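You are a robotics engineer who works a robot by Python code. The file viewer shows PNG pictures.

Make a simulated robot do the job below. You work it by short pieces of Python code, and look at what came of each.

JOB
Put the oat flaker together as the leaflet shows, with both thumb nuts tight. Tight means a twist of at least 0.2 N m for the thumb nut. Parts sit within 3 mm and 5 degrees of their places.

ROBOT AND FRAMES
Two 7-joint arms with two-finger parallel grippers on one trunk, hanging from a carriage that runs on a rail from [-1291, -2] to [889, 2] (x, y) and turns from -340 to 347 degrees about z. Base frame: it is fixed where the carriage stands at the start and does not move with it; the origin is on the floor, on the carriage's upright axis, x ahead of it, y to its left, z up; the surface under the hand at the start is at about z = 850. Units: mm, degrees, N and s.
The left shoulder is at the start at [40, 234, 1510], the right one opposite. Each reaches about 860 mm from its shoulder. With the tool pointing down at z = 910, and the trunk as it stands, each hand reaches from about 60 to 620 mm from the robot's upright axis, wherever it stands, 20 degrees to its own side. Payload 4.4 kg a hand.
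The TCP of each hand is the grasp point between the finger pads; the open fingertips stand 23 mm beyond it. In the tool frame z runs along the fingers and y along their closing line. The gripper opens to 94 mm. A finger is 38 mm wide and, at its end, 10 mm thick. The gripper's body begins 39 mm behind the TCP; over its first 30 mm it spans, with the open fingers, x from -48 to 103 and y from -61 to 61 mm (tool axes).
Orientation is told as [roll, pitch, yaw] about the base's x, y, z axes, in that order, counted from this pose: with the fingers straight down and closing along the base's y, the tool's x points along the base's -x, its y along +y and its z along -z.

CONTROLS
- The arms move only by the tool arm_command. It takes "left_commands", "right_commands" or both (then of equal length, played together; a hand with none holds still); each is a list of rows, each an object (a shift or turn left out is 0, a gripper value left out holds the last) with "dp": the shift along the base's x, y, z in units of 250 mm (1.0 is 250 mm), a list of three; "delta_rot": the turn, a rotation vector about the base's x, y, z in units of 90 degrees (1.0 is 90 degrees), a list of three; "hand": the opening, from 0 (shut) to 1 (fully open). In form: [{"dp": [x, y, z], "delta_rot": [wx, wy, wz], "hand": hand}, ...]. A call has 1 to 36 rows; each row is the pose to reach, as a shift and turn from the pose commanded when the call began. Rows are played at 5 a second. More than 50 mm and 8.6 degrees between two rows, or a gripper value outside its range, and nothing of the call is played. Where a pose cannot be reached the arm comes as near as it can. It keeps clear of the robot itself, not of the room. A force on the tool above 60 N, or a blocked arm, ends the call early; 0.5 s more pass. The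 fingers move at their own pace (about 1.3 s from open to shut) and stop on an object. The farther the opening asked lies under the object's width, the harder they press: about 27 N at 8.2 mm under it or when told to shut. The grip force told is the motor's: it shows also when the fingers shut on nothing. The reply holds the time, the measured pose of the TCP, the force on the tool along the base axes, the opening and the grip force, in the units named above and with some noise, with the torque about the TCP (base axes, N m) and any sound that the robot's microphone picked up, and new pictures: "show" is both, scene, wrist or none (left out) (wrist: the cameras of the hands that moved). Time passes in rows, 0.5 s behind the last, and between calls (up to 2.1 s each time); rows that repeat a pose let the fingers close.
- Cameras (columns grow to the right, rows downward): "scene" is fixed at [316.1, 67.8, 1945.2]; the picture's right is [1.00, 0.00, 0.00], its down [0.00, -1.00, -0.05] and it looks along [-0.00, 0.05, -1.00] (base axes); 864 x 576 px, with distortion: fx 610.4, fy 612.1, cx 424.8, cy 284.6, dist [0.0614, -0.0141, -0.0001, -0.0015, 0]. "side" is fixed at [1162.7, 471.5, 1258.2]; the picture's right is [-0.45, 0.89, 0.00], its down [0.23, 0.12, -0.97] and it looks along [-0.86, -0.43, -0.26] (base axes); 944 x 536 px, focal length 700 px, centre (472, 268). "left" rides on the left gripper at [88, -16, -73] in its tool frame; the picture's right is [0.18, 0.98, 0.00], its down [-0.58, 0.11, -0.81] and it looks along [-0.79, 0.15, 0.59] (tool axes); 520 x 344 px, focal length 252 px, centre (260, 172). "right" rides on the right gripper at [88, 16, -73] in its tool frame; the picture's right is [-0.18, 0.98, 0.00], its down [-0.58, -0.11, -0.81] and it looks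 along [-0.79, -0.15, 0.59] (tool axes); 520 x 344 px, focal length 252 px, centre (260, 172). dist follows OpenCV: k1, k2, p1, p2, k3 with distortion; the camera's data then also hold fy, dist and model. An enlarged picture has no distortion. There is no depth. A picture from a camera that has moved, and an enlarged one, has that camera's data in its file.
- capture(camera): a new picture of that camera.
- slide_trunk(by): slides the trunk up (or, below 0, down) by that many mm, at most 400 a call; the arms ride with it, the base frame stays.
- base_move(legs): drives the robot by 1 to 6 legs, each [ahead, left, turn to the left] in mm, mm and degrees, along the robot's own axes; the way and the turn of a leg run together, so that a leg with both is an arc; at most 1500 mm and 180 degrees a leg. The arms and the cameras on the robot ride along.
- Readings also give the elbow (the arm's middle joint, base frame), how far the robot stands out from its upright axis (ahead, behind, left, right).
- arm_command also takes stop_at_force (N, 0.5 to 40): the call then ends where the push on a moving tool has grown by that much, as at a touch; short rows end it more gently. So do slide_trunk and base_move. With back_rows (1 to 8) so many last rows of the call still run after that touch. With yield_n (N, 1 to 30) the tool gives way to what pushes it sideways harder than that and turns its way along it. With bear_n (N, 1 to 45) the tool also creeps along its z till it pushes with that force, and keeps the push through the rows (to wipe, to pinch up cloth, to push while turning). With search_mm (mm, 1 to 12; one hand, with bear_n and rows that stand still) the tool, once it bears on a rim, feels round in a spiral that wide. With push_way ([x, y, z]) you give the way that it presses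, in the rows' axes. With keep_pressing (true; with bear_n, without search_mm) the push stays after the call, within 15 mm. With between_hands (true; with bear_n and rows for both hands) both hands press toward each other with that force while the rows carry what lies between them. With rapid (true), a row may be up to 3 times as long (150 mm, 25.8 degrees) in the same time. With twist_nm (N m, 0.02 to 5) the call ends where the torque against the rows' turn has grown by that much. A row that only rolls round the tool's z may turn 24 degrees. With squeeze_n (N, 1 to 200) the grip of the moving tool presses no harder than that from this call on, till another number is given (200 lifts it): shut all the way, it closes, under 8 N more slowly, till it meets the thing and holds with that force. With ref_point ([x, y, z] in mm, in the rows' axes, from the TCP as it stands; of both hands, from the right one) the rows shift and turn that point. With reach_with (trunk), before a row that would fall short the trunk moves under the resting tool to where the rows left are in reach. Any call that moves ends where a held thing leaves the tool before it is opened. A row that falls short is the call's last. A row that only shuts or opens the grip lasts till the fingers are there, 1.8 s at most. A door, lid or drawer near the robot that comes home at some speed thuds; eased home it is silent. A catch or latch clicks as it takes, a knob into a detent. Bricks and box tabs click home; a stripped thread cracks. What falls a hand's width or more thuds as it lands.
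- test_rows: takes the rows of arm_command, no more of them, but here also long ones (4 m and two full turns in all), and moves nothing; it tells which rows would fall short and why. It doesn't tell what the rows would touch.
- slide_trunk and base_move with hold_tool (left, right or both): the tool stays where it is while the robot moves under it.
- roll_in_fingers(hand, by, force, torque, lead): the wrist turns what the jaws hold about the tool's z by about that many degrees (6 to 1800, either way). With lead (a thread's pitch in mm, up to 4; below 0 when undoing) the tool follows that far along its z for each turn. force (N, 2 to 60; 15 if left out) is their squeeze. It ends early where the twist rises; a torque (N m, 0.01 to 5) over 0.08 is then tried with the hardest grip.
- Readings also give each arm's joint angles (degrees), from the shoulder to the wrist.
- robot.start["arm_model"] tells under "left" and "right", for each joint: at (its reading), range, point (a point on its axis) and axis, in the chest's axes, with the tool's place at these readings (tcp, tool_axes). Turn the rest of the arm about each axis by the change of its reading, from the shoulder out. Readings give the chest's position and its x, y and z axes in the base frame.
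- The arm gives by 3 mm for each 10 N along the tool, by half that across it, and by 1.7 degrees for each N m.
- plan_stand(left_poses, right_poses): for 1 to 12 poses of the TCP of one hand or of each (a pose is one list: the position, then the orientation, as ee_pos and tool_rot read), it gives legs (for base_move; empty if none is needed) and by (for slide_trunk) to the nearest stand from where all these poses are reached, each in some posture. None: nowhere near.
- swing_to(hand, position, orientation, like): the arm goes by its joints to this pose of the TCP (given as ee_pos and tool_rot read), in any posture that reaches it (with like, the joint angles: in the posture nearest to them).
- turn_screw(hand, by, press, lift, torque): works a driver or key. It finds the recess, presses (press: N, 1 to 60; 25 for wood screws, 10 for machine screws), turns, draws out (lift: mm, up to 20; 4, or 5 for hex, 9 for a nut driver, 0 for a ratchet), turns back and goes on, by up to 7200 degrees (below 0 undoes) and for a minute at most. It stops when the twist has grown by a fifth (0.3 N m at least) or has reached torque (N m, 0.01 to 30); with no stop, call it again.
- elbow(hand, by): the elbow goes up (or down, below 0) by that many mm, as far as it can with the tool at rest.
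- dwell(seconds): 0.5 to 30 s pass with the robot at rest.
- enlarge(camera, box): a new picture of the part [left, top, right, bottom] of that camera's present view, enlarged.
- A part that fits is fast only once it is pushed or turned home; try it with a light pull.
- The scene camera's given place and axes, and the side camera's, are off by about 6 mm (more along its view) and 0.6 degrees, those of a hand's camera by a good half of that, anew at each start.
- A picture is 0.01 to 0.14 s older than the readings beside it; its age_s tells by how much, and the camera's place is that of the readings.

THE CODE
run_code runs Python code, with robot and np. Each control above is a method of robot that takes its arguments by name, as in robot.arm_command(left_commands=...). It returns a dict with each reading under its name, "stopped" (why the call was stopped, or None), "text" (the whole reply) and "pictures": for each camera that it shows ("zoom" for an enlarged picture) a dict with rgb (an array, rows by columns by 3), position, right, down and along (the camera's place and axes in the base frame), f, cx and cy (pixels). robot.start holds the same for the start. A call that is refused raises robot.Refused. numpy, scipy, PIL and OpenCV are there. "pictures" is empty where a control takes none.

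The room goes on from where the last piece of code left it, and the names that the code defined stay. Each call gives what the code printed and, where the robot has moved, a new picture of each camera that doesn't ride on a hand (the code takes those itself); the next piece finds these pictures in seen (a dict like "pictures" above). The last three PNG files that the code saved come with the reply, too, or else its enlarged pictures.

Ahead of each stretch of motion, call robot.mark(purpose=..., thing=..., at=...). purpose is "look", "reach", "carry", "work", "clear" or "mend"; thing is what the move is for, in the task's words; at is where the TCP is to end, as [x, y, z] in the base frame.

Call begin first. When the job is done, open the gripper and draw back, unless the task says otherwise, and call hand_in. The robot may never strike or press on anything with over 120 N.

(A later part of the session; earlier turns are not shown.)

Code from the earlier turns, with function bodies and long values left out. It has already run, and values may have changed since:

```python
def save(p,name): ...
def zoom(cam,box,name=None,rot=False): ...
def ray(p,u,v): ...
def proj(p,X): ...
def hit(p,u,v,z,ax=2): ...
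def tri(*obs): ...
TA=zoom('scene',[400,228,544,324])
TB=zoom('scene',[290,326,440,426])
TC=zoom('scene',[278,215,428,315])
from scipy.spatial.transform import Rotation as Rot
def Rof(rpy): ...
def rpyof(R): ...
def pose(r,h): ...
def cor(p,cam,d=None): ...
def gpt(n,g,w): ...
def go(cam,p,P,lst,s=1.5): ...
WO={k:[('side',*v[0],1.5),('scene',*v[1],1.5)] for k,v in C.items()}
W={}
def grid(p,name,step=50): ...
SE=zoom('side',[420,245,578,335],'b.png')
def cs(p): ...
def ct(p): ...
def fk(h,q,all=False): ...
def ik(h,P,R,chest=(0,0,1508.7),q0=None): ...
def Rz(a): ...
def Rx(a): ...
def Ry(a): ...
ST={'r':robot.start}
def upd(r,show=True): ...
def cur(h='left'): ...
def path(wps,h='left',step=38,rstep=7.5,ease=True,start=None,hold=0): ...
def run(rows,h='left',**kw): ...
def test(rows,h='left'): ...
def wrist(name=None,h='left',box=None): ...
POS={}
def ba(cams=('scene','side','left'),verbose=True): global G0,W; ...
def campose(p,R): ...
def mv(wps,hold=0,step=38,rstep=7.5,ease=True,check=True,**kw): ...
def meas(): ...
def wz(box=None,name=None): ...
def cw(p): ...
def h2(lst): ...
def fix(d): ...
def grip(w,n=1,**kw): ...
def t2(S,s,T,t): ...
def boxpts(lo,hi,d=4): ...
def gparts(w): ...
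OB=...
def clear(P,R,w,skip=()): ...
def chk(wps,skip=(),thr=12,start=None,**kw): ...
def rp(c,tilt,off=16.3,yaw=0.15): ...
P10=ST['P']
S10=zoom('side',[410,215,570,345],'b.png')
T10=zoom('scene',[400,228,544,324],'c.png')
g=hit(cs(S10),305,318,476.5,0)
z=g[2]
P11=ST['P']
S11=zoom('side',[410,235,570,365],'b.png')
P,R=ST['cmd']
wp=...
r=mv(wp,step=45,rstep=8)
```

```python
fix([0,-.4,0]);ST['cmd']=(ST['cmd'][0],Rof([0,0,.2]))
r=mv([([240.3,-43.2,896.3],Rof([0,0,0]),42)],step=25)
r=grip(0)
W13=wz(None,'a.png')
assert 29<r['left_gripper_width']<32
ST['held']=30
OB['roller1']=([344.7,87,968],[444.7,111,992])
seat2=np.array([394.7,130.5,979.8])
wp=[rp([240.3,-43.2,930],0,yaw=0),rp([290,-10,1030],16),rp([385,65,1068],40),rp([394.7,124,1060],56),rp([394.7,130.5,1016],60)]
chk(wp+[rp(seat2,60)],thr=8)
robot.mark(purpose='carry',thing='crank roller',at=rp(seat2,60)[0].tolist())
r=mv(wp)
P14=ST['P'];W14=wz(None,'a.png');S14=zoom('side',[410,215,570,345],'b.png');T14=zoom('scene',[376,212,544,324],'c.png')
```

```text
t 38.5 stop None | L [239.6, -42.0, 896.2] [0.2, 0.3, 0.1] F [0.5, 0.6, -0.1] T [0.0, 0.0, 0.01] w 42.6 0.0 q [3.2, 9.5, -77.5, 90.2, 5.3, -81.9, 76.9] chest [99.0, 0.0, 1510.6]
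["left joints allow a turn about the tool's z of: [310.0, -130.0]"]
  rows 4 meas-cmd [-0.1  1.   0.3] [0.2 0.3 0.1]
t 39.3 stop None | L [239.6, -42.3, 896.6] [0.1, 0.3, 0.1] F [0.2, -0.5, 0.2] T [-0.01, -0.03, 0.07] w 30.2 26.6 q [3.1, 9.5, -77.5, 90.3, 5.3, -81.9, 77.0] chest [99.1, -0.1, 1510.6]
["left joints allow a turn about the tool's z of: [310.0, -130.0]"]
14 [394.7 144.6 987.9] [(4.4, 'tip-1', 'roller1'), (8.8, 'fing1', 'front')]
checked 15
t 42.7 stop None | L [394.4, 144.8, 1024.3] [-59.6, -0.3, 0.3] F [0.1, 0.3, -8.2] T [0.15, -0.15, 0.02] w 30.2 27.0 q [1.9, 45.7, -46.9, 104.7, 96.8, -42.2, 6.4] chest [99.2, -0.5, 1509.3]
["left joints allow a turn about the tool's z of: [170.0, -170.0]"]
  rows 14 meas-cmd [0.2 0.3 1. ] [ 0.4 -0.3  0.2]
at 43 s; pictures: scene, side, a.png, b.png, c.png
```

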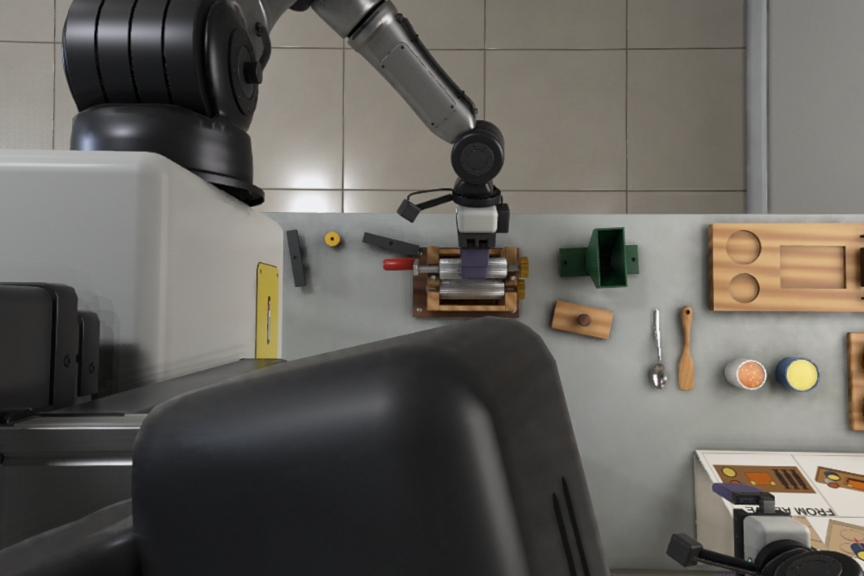

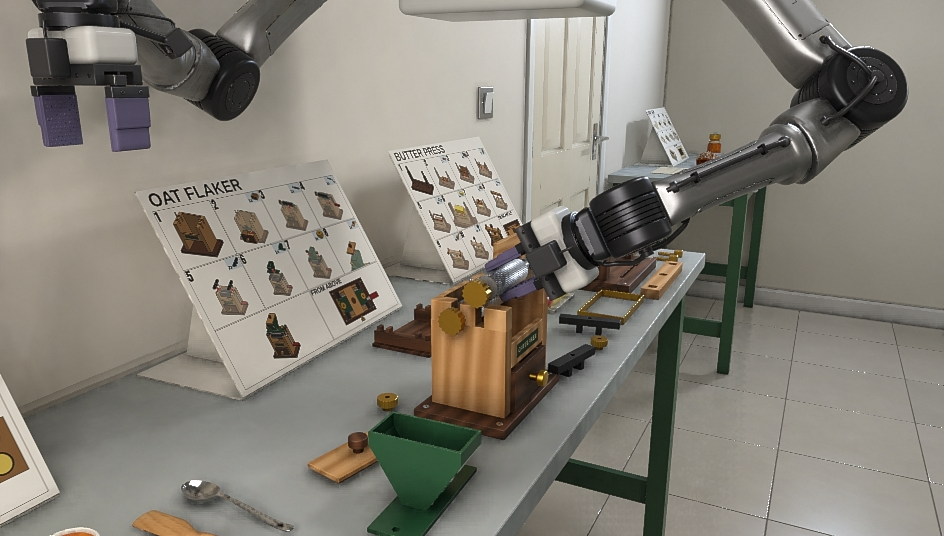

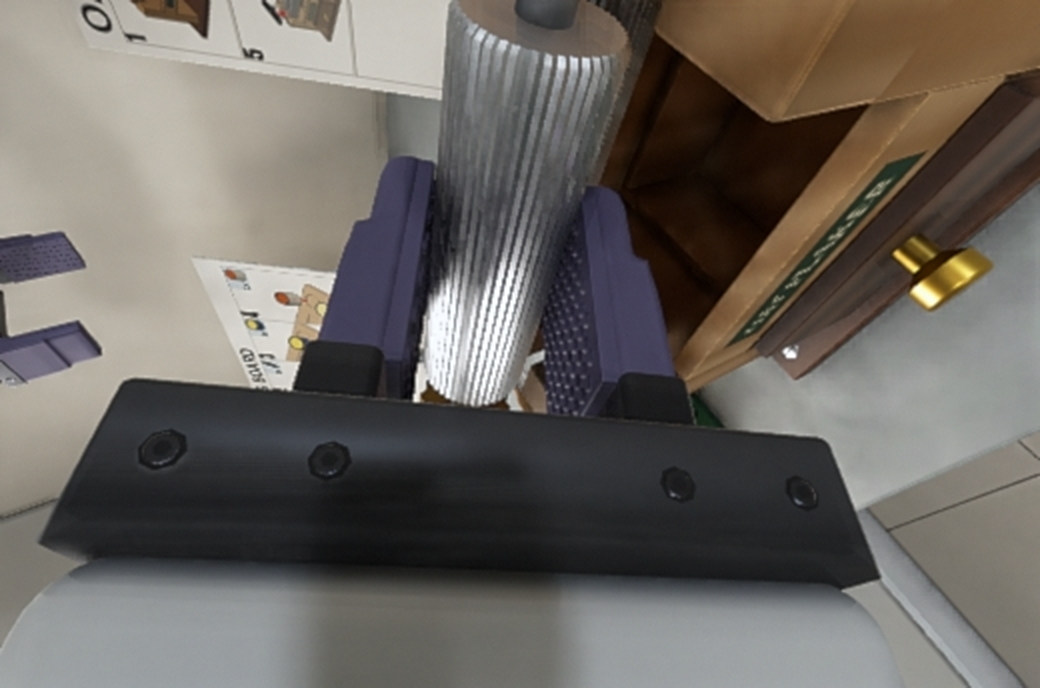

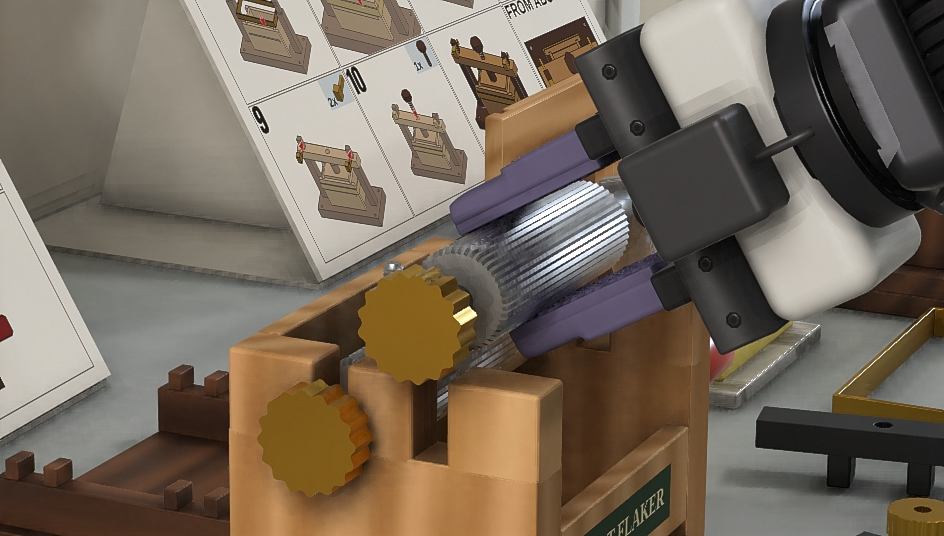

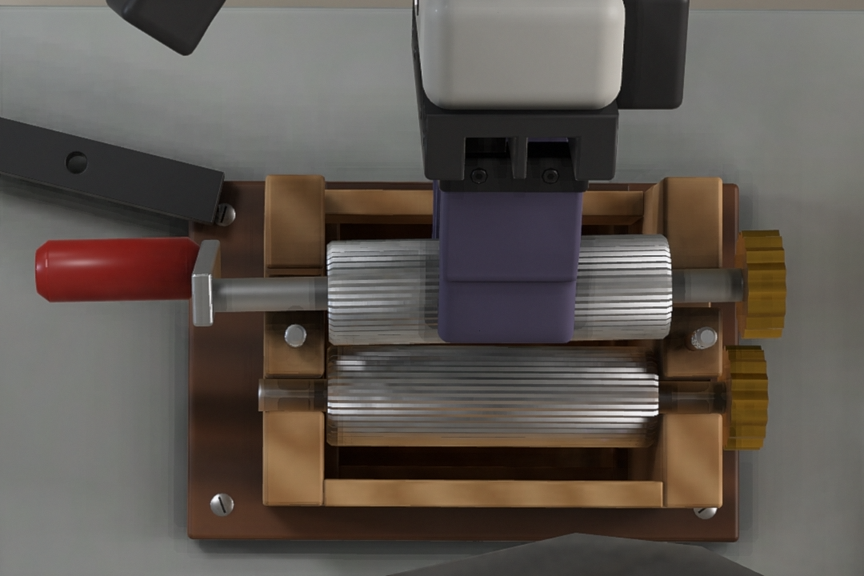

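```python
g=hit(cs(S14),410,327,477,0);print('gear face',g);z=g[2]
a=hit(ct(T14),215,295,z-2.2);b=hit(ct(T14),735,285.5,z-.3);print(a,b,np.degrees(np.arctan2(*(b-a)[[1,0]])))
print('body L',hit(ct(T14),327,292,z+1),hit(ct(T14),331,292,z+14),'body R',hit(ct(T14),671,287,z+14),'gear out',hit(ct(T14),786,284,z+16))
print('seated: body',hit(ct(T14),329,396,995),hit(ct(T14),659,397,995),'gear out',hit(ct(T14),767,398,996),'shaft',hit(ct(T14),259,395,980),hit(ct(T14),715,397,980))
print('slot',[hit(ct(TA),u,v,999.4).round(1) for u,v in [(200,221),(200,261),(660,222),(660,263)]])
print('handle',hit(ct(T14),60,270,z-72),hit(ct(T14),180,268,z-72))
```

```text
gear face [ 477.   131.7 1018.8]
[ 310.8  127.2 1016.6] [ 464.2  131.  1018.5] 1.4155846900789304
body L [ 343.8  128.1 1019.8] [ 344.7  127.3 1032.8] body R [ 443.4  129.4 1032.8] gear out [ 476.5  130.4 1034.8]
seated: body [345.2  98.2 995. ] [444.8  98.7 995. ] gear out [477.3  98.6 996. ] shaft [324.   98.9 980. ] [463.9  99.3 980. ]
slot [array([334.7, 135.5, 999.4]), array([334.7, 125.2, 999.4]), array([453.4, 136.1, 999.4]), array([453.4, 125.5, 999.4])]
handle [260.5 139.3 946.8] [298.6 140.2 946.8]
at 43 s; pictures: none, as the robot has not moved
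```

```python
P,R=ST['cmd'];c=P+16.3*R[:,2]
R2=Rot.from_rotvec(np.radians(1.4)*R[:,1]).as_matrix()@R;P2_=c+[.8,1.3,0]-16.3*R2[:,2]
r=mv([(P2_+[0,0,-6],R2,None),(P2_+[0,0,-20],R2,None),(P2_+[0,0,-41.5],R2,None)],step=7,stop_at_force=9)
P15=ST['P'];S15=zoom('side',[410,235,570,365],'b.png');T15=zoom('scene',[376,212,544,324],'c.png');print(P15[0]-P14[0])
```

```text
t 45.2 stop stopped in row 8 (left hand): the force on the tool changed by as much as was asked; the commanded pose now lies on the row's line, as far along as the tool got | L [397.5, 148.0, 988.5] [-60.4, 0.9, -1.1] F [0.5, -0.7, -3.7] T [0.04, 0.01, 0.01] w 30.2 27.1 q [2.0, 41.8, -46.5, 96.1, 101.2, -45.8, -2.0] chest [99.2, -0.6, 1509.2]
["left joints allow a turn about the tool's z of: [170.0, -210.0]", "stopped in row 8 (left hand): the force on the tool changed by as much as was asked; the commanded pose now lies on the row's line, as far along as the tool got"]
  meas [397.5 147.3 989.2]
[  2.6   2.4 -36. ]
at 45 s; pictures: scene, side, b.png, c.png
```

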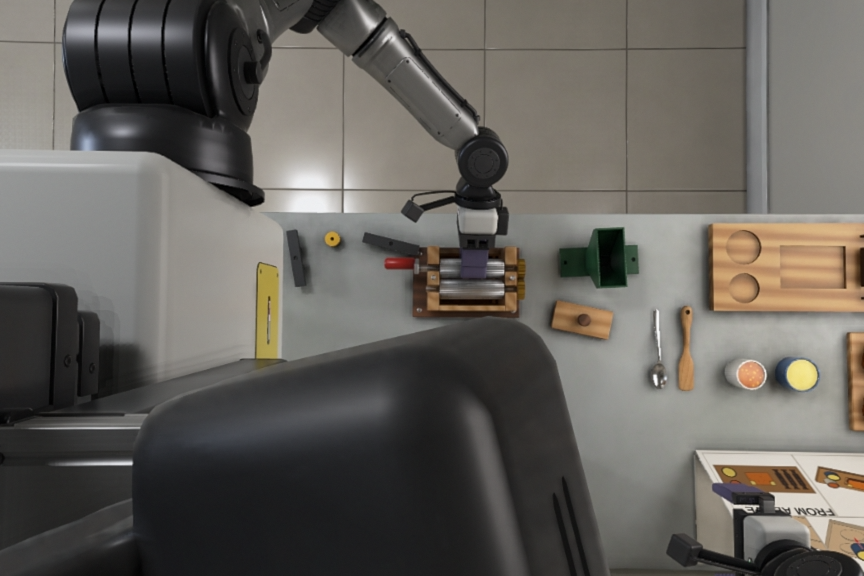

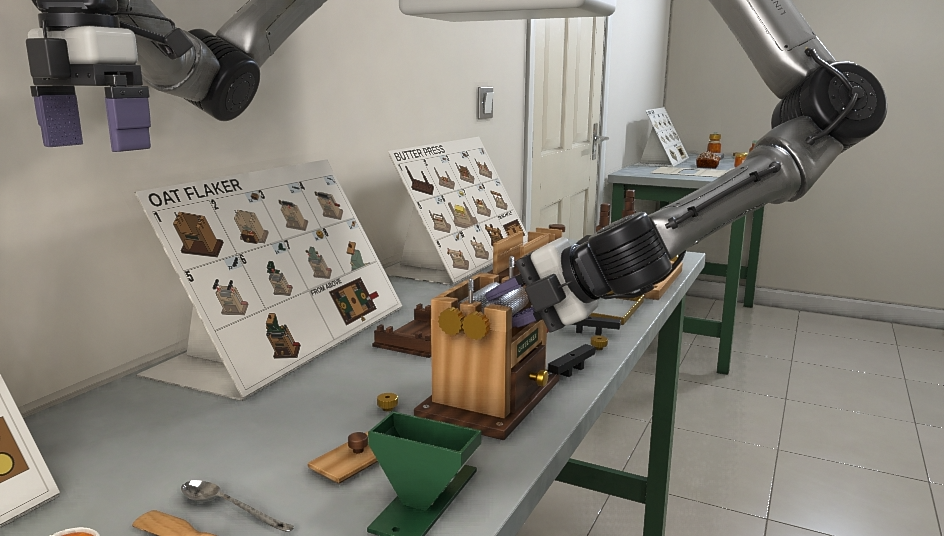

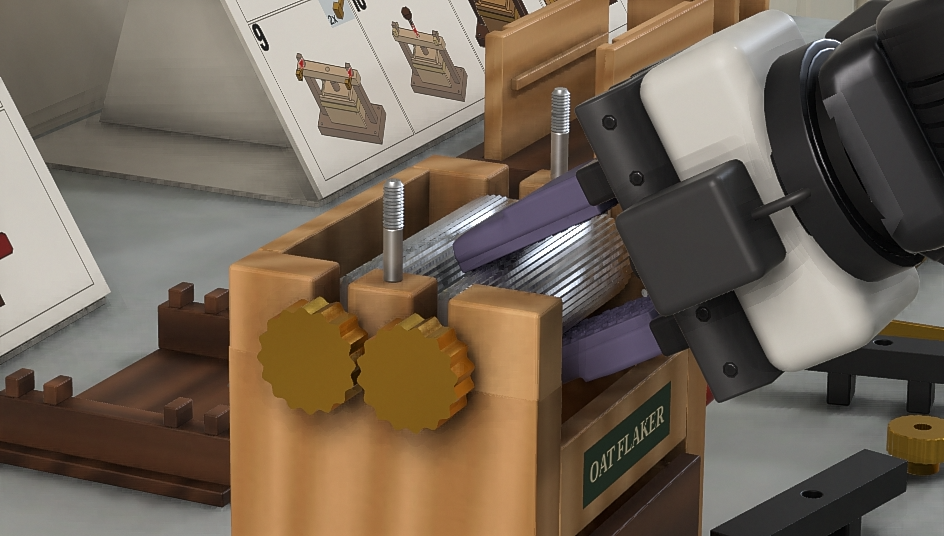

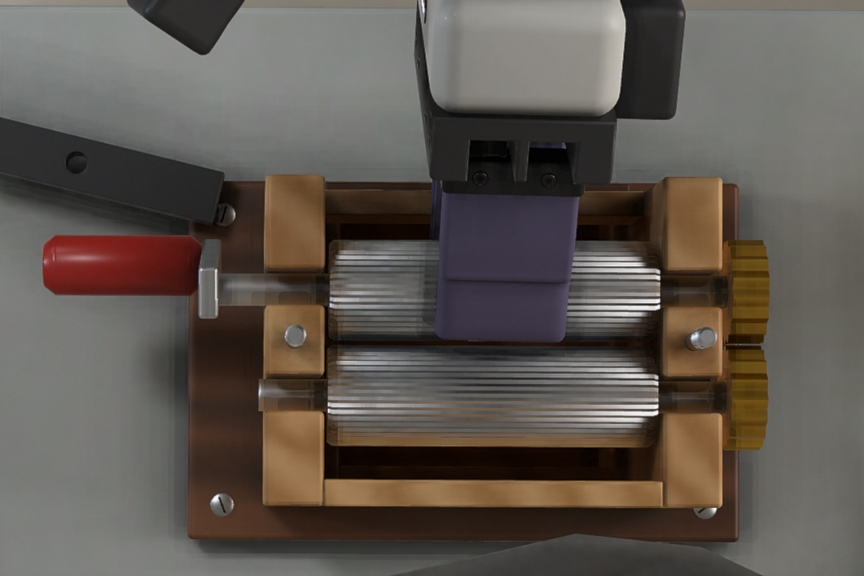

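```python
print(hit(cs(S15),412,376,477.3,0))
def capfit(c,h,z=874.4):
    p=np.array([hit(ct(TC),u,v,z) for u,v in c]);d=(p[1]-p[0]+p[2]-p[3])/2
    return p.mean(0),hit(ct(TC),*h,z),np.degrees(np.arctan2(d[1],d[0])),np.linalg.norm(d),np.linalg.norm(p[3]-p[0])
cA=capfit([(498,98),(814,176),(803,233),(484,153)],(649,164));cB=capfit([(47,92),(98,415),(156,406),(104,83)],(101,248));print(cA,cB,W['capA hole'],W['capB hole'])
P,R=ST['cmd'];ST['held']=0
robot.mark(purpose='clear',thing='crank roller',at=(P-40*R[:,2]).tolist())
r=grip(36)
OB['roller2']=([344.7,118,968],[444.7,143,992]);OB['crank']=([304,122,898],[312,140,989]);OB['handle']=([250,118,897],[305,144,919]);OB['gears']=([465,83,964],[478,147,996])
RA=Rof([0,0,cA[2]]);GA=np.array([cA[1][0],cA[1][1],889.4])
wp=[(P-45*R[:,2],R,36),([335,225,1030],Rof([-36,0,-5]),None),([268,200,1000],Rof([-12,0,-11]),None),(GA+[0,0,42],RA,34)]
chk(wp+[(GA,RA,30)],thr=12)
```

```text
[477.3 132.6 980.4]
(array([261.5, 181.2, 874.4]), array([261.3, 181.5, 874.4]), np.float64(-13.599754694090782), np.float64(99.65376425247769), np.float64(17.327009894763382)) (array([ 94.9, 154.4, 874.4]), array([ 94.9, 154.6, 874.4]), np.float64(-80.07975109626109), np.float64(99.84306027863444), np.float64(17.563681143079744)) [261.3 181.3 874.7] [ 95.  154.6 874.7]
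t 45.9 stop None | L [397.5, 147.8, 988.8] [-59.9, 0.5, -1.1] F [-0.5, 0.2, 1.2] T [0.04, 0.03, 0.0] w 36.3 0.1 q [2.0, 42.0, -46.7, 96.5, 100.4, -45.3, -1.5] chest [99.3, -0.4, 1509.3]
["left joints allow a turn about the tool's z of: [170.0, -210.0]"]
0 [398.3 165.4 999.6] [(9.7, 'tip1', 'front'), (10.9, 'tip1', 'roller2')]
11 [261.3 181.5 925.1] [(6.0, 'fing-1', 'handle'), (6.6, 'tip-1', 'handle')]
12 [261.3 181.5 900.8] [(2.8, 'tip-1', 'capA'), (2.8, 'tip1', 'capA')]
13 [261.3 181.5 889.4] [(-8.6, 'tip-1', 'capA'), (-8.6, 'tip1', 'capA')]
checked 14
at 46 s; pictures: scene, side
```

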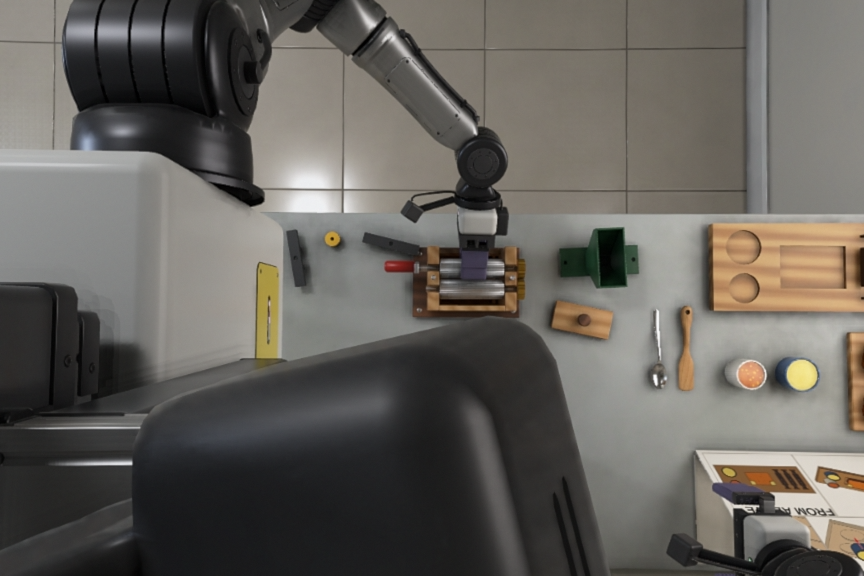

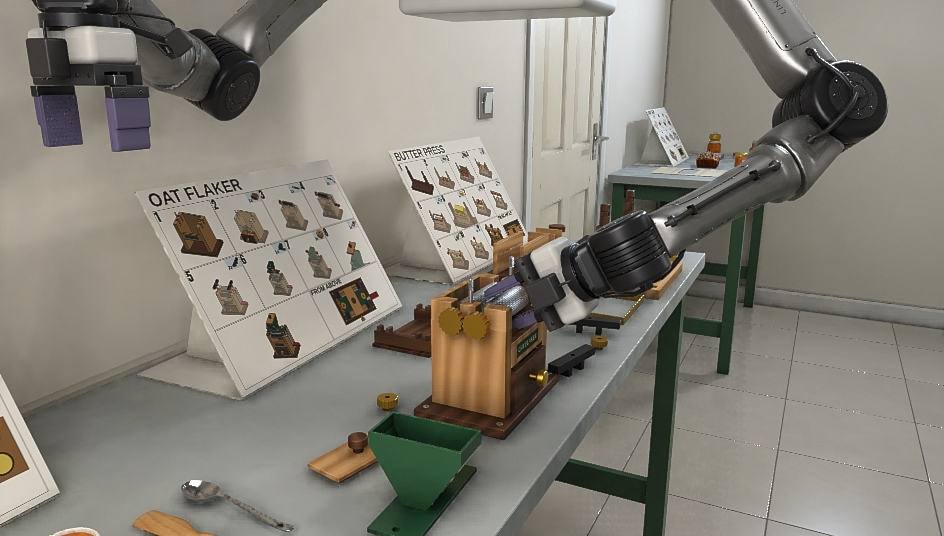

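```python
robot.mark(purpose='reach',thing='bearing cap',at=GA.tolist())
wp=[(P-45*R[:,2],R,36),([335,225,1030],Rof([-36,0,-5]),None),([268,202,1000],Rof([-12,0,-11]),30),(GA+[0,0,45],RA,30)]
r=mv(wp,step=45,rstep=8)
P16=ST['P'];W16=wz(None,'a.png');W16z=wz([160,0,360,132],'b.png');S16=zoom('side',[480,260,660,390],'c.png')
```

```text
t 48.9 stop None | L [259.4, 180.2, 935.5] [0.5, 0.0, -14.0] F [-0.4, 0.4, -0.5] T [-0.02, 0.02, 0.01] w 30.3 0.0 q [-5.5, 40.2, -62.0, 114.3, 12.6, -76.2, 51.3] chest [99.3, -0.5, 1509.3]
["left joints allow a turn about the tool's z of: [290.0, -180.0]"]
  rows 12 meas-cmd [-1.5 -1.9  0.5] [ 0.5 -0.1 -0.4]
at 49 s; pictures: scene, side, a.png, b.png, c.png
```

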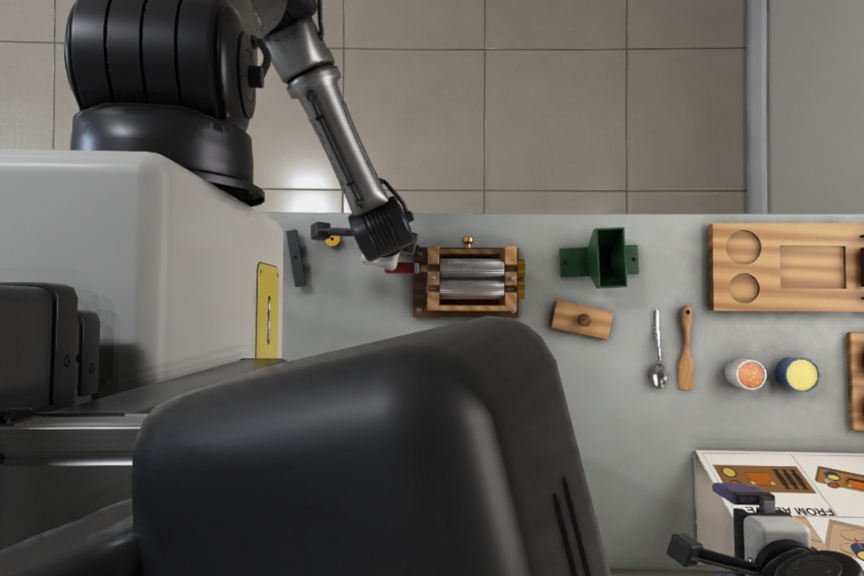

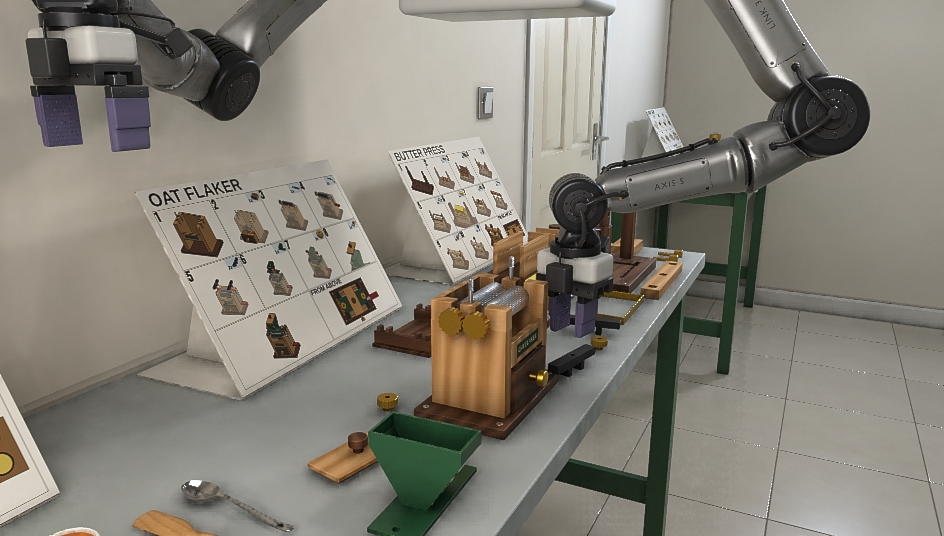

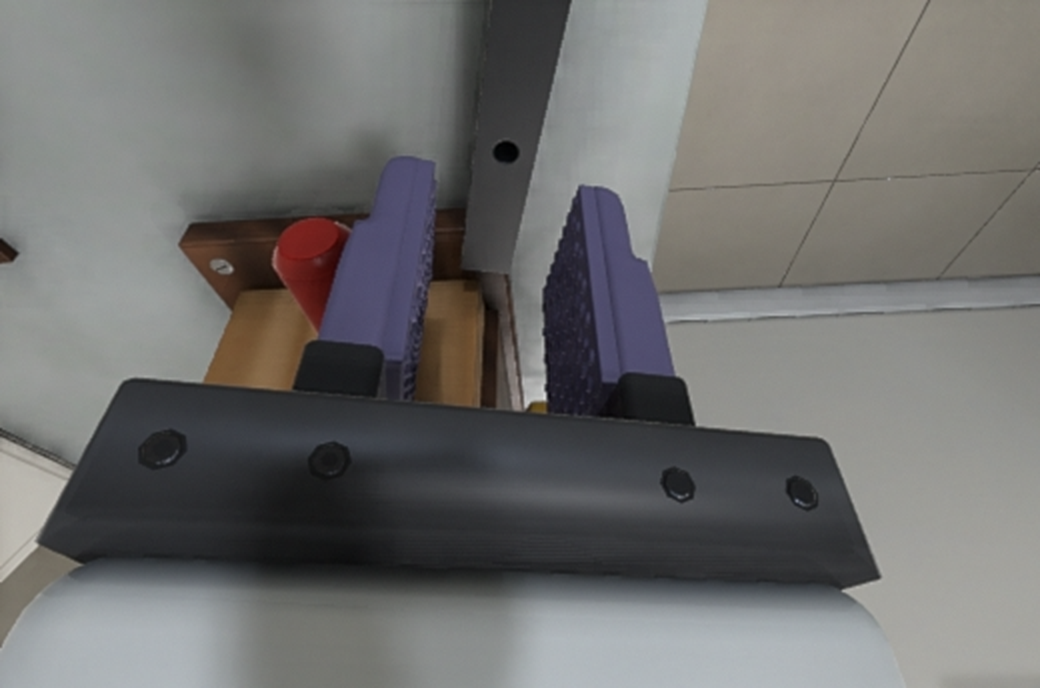

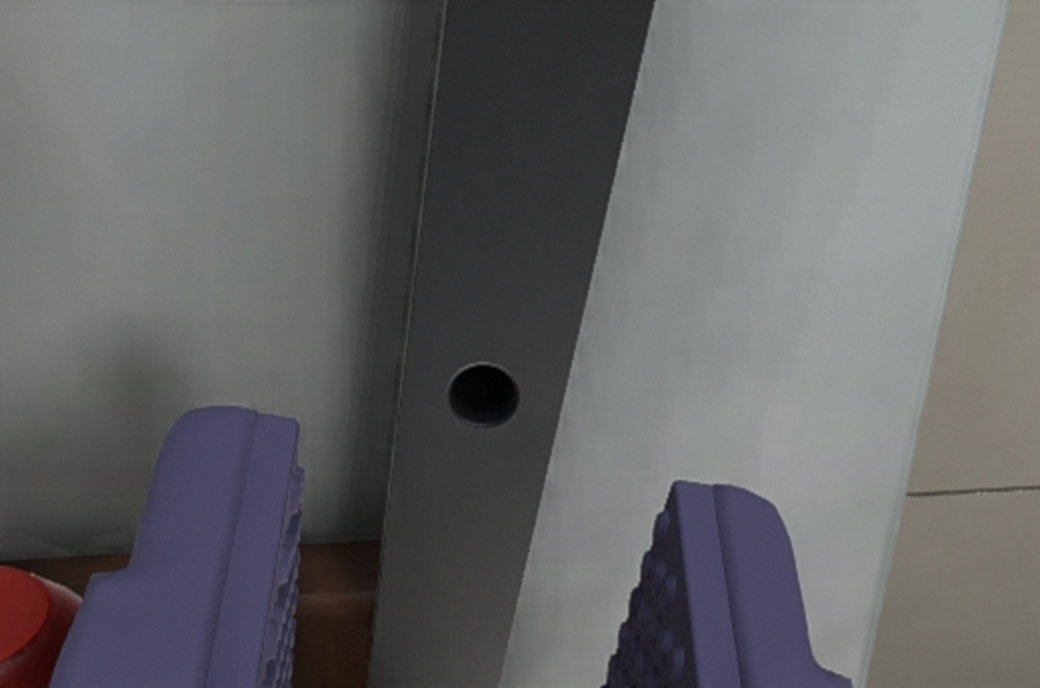

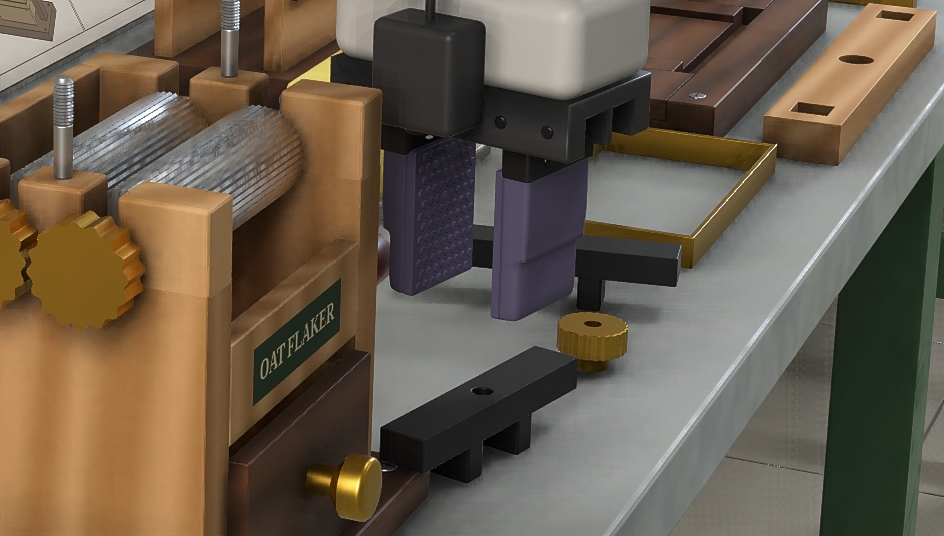

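```python
WO['capA hole'].append(('left',W16z,483.5/2,395/2,1));WO['scr--'].append(('left',W16,221/2,267/2,.7))
go('side',S16,P16,[(('rail',-1,1,'a'),501,122),(('rail',-1,1,'b'),547,132),(('tip',-1,-1),411,295),(('tip',1,-1),473,268)],1.2)
go('left',W16z,P16,h2([(('tip',1,-1),297,421),(('tip',1,1),675,483)]),2)
ba(verbose=False);print(P16[0]+POS[id(P16)],W['capA hole'],W['stud+'],W['stud-'])
ST['cmd']=(P16[0]+POS[id(P16)],P16[1])
GA=np.r_[W['capA hole'][:2],W['capA hole'][2]+15]
r=mv([(GA,RA,28)],step=25)
r=grip(0)
P17=ST['P'];W17=wz(None,'a.png');W17z=wz([160,0,360,200],'b.png');S17=zoom('side',[500,300,660,400],'c.png')
```

```text
side ('tip', -1, -1) [ 5.6 -0.3]
cost 28.9 308
scene [7.29, 0.39, 0.39, -0.47, -0.13, -0.35]
side [0.68, 0.51, -0.56, -0.18, 0.05, -0.12]
left [5.15, 2.08, 3.86, -0.04, 0.07, 0.05]
[260.2 179.1 934.2] [260.7 181.4 875.1] [ 454.   115.3 1029.1] [ 334.   114.7 1029.1]
t 50.4 stop None | L [261.2, 183.0, 891.0] [0.1, -0.1, -13.3] F [0.2, 0.2, 0.4] T [-0.04, 0.01, 0.0] w 28.3 0.0 q [-4.8, 37.9, -63.0, 105.1, 12.4, -69.0, 50.6] chest [99.3, -0.4, 1509.8]
["left joints allow a turn about the tool's z of: [290.0, -180.0]"]
  rows 4 meas-cmd [0.8 1.  0.9] [ 0.1 -0.1  0.3]
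t 51.1 stop None | L [261.3, 183.1, 891.0] [0.1, -0.1, -13.3] F [-0.4, 0.4, 1.0] T [-0.03, -0.01, -0.03] w 16.8 26.4 q [-4.8, 37.9, -63.0, 105.1, 12.4, -69.0, 50.6] chest [99.3, -0.4, 1509.8]
["left joints allow a turn about the tool's z of: [290.0, -180.0]"]
at 51 s; pictures: scene, side, a.png, b.png, c.png
```

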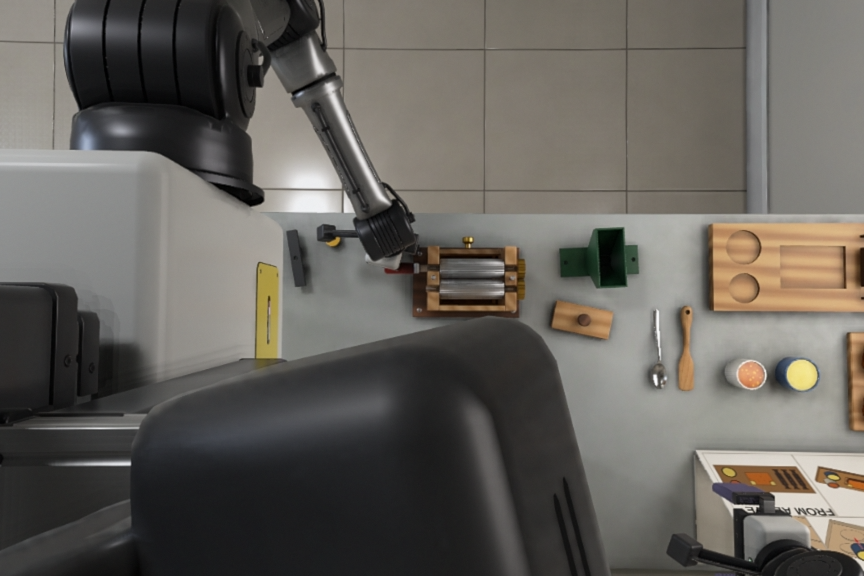

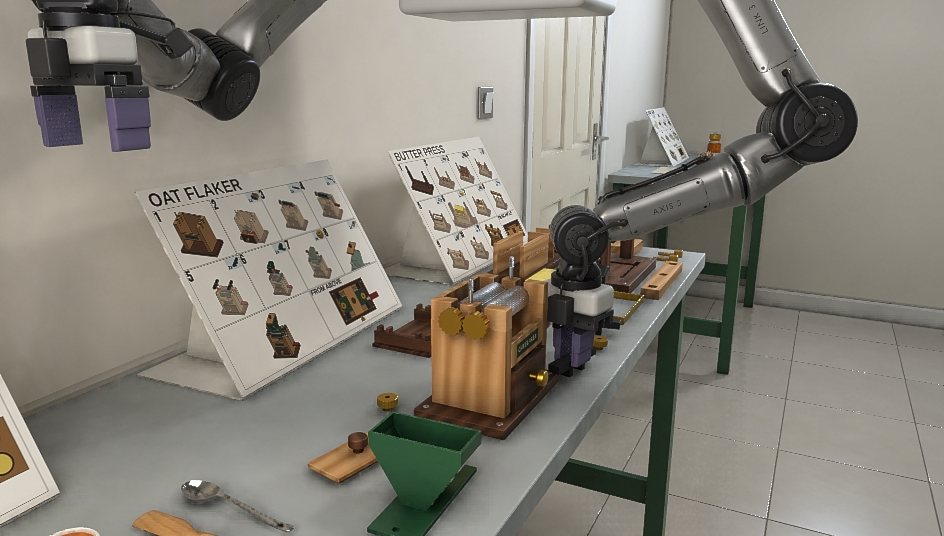

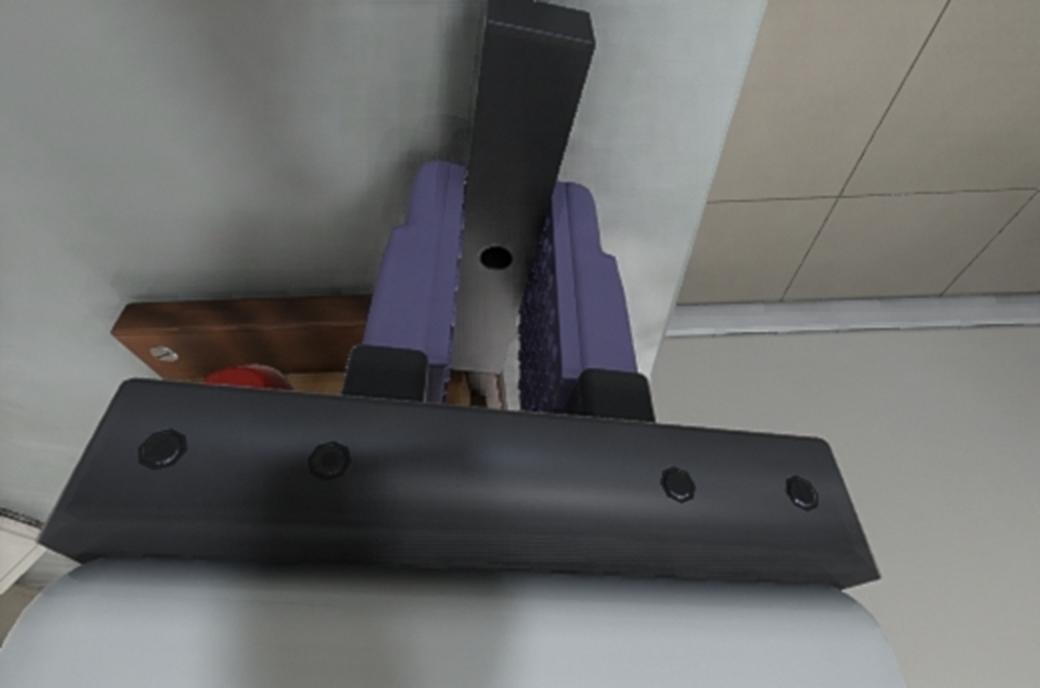

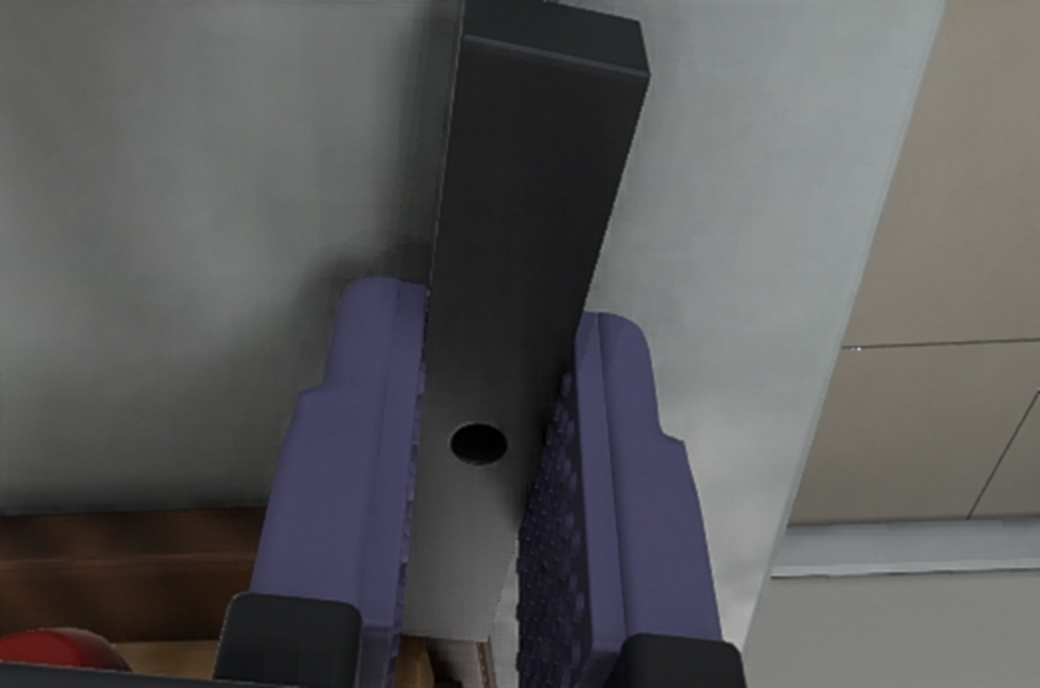

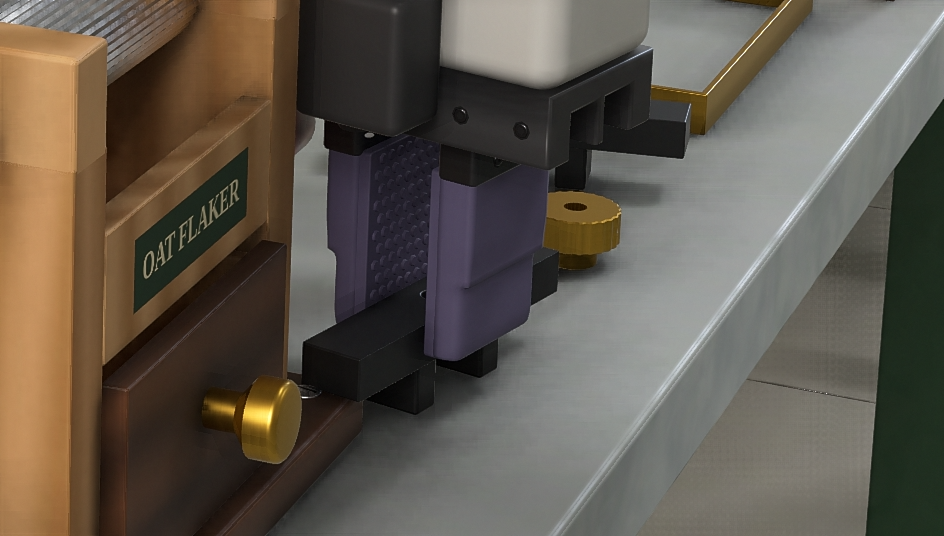

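```python
def tool_ray(p,u,v):
    q=cor(p,'left');o,d=ray(q,u,v);P,R,_=p['P'];return R.T@(o-P),R.T@d
def tool_hit(p,u,v,val,ax=2):
    o,d=tool_ray(p,u,v);return o+d*(val-o[ax])/d[ax]
def h1(p,u,v): return (u/2,v/2) if p['rgb'].shape[1]<600 else (u,v)
for z in (15,15.5,16): print(tool_hit(W17z,479/2,443/2,z),tool_hit(W17z,463/2,38/2,z),tool_hit(W17z,649/2,74/2,z),tool_hit(W17z,489/2,641/2,z))
ST['held']=17
RC=Rof([0,0,-89.8])
wp=[([259.5,185,950],RA,None),([280,186,1052],Rof([0,0,-32]),None),([385,138,1092],Rof([0,0,-72]),None),([450,116.5,1085],Rof([0,0,-88]),None),([454,115.3,1062],RC,None)]
chk(wp,skip=('capA',),thr=10)
robot.mark(purpose='carry',thing='bearing cap',at=[454,115.3,1025])
r=mv(wp,step=45,rstep=8)
P18=ST['P'];W18=wz(None,'a.png');S18=zoom('side',[400,225,558,335],'b.png');T18=zoom('scene',[430,228,574,324],'c.png')
```

```text
[ 0.5  0.1 15. ] [50.3 -8.8 15. ] [50.5  8.8 15. ] [-49.    9.3  15. ]
[-0.   0.1 15.5] [50.1 -8.8 15.5] [50.3  8.9 15.5] [-49.7   9.4  15.5]
[-0.5  0.2 16. ] [49.9 -8.8 16. ] [50.1  9.  16. ] [-50.5   9.5  16. ]
checked 15
t 54.6 stop None | L [454.3, 114.7, 1063.1] [-0.1, -0.1, -89.5] F [0.0, -1.0, -1.0] T [0.0, -0.03, 0.02] w 16.8 27.0 q [33.1, 33.4, -71.4, 112.9, 41.8, -91.6, -19.0] chest [99.3, -0.4, 1508.9]
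["left joints allow a turn about the tool's z of: [190.0, -240.0]"]
  rows 15 meas-cmd [-0.7 -1.   1.3] [-0.1  0.1  0.3]
at 55 s; pictures: scene, side, a.png, b.png, c.png
```

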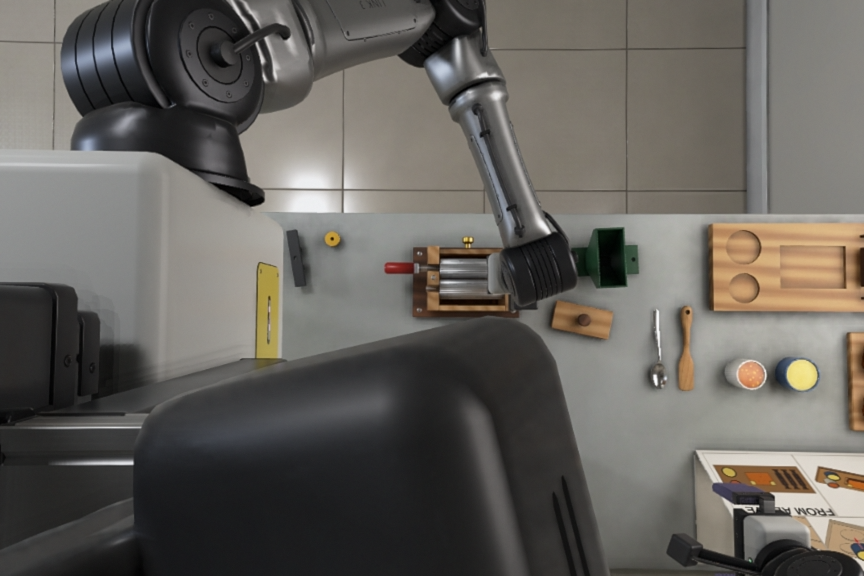

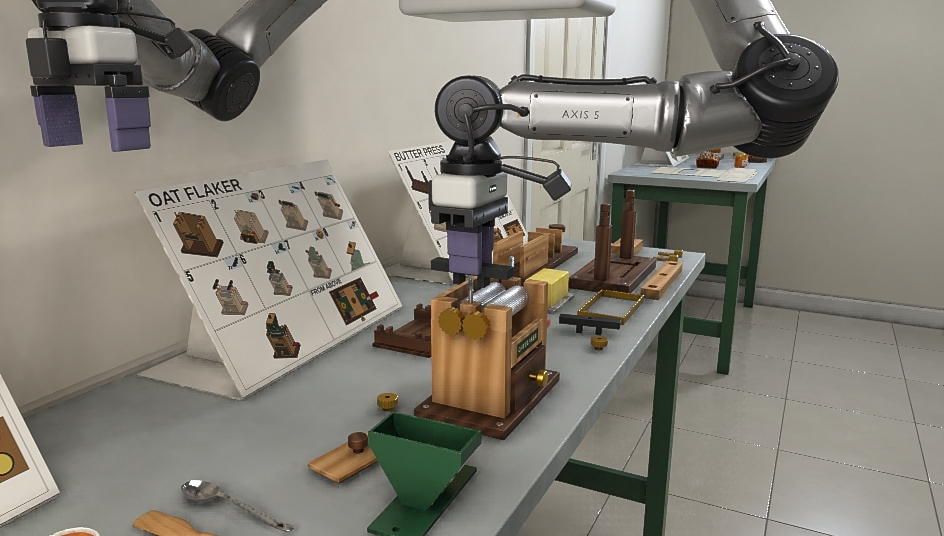

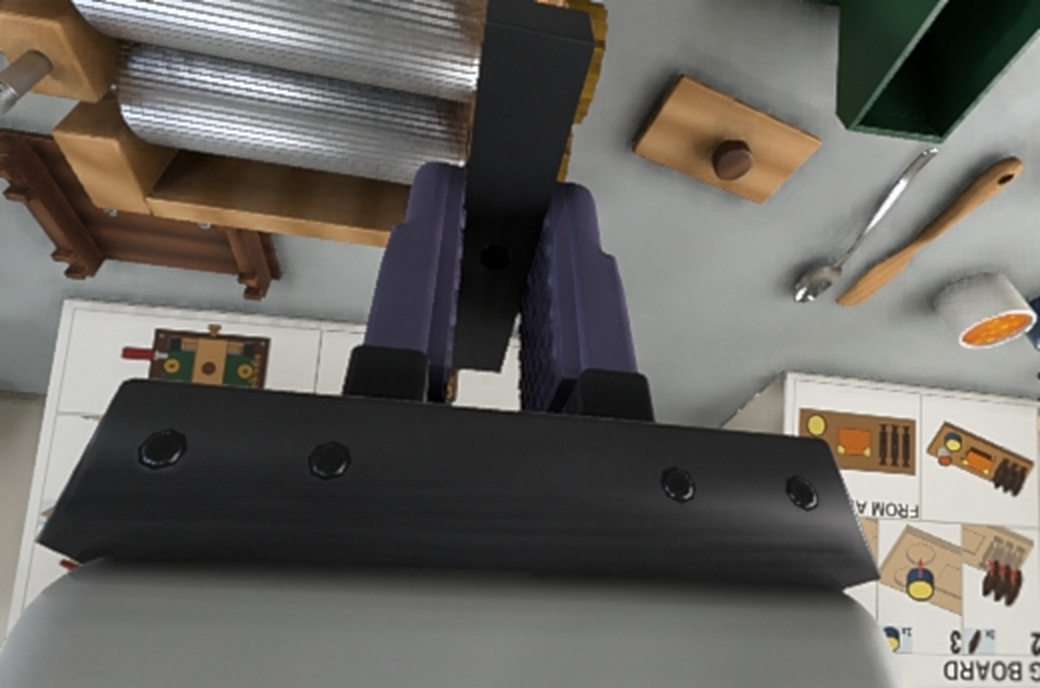

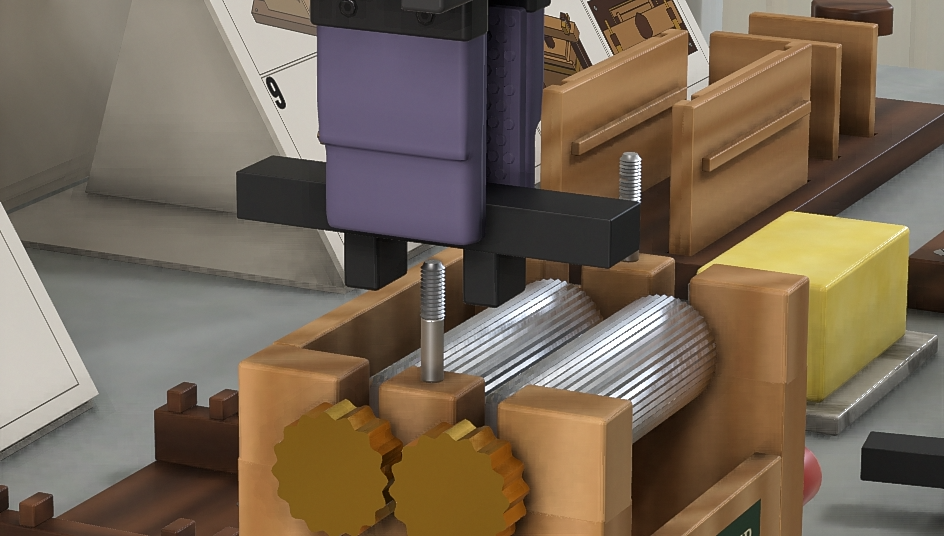

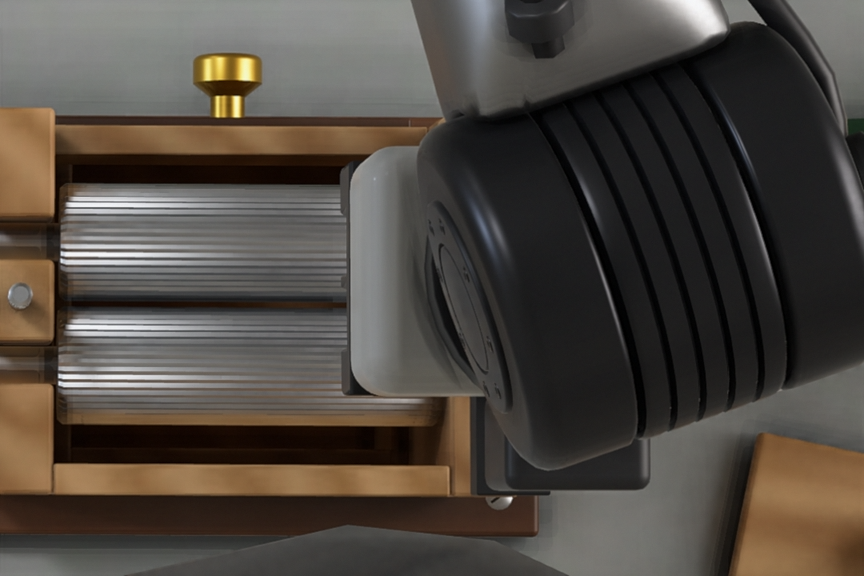

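```python
c=t2(S18,(237,172),T18,(549,494));print(c)
x=c[0][0];z=c[0][2]
print('cap +x face',[hit(cs(S18),u,v,x,0) for u,v in [(237,172),(611,221),(237,217),(611,268)]])
print('cap top view',hit(ct(T18),476,494,z),hit(ct(T18),549,494,z),hit(ct(T18),471,494,z-10))
print('wall',[hit(cs(S18),u,v,463.0,0) for u,v in [(239,362),(607,419)]],hit(ct(TA),698,495,999.6),hit(ct(TA),630,495,999.6),'stud',hit(cs(S18),433,262,454,0),W['stud+'])
print('legs',[hit(cs(S18),u,v,x-2,0) for u,v in [(345,285),(376,290),(464,302),(496,307)]])
T18b=zoom('scene',[495,290,531,314],'a.png');W18z=wz([180,0,380,132],'b.png')
```

```text
(array([ 463.1,   66.3, 1048.3]), [0.1, 0.1])
cap +x face [array([ 463.1,   66.2, 1048.3]), array([ 463.1,  166.1, 1048.4]), array([ 463.1,   66. , 1036.9]), array([ 463.1,  166.3, 1037.1])]
cap top view [ 445.3   66.2 1048.3] [ 463.1   66.3 1048.3] [ 445.4   66.2 1038.3]
wall [array([463. ,  65.9, 999.5]), array([463. , 165.8, 999.9])] [462.9  65.9 999.6] [445.4  65.7 999.6] stud [ 454.   115.3 1029.5] [ 454.   115.3 1029.1]
legs [array([ 461.1,   94.9, 1022.8]), array([ 461.1,  103.4, 1022.7]), array([ 461.1,  127.2, 1022.9]), array([ 461.1,  135.7, 1022.9])]
at 55 s; pictures: a.png, b.png
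```

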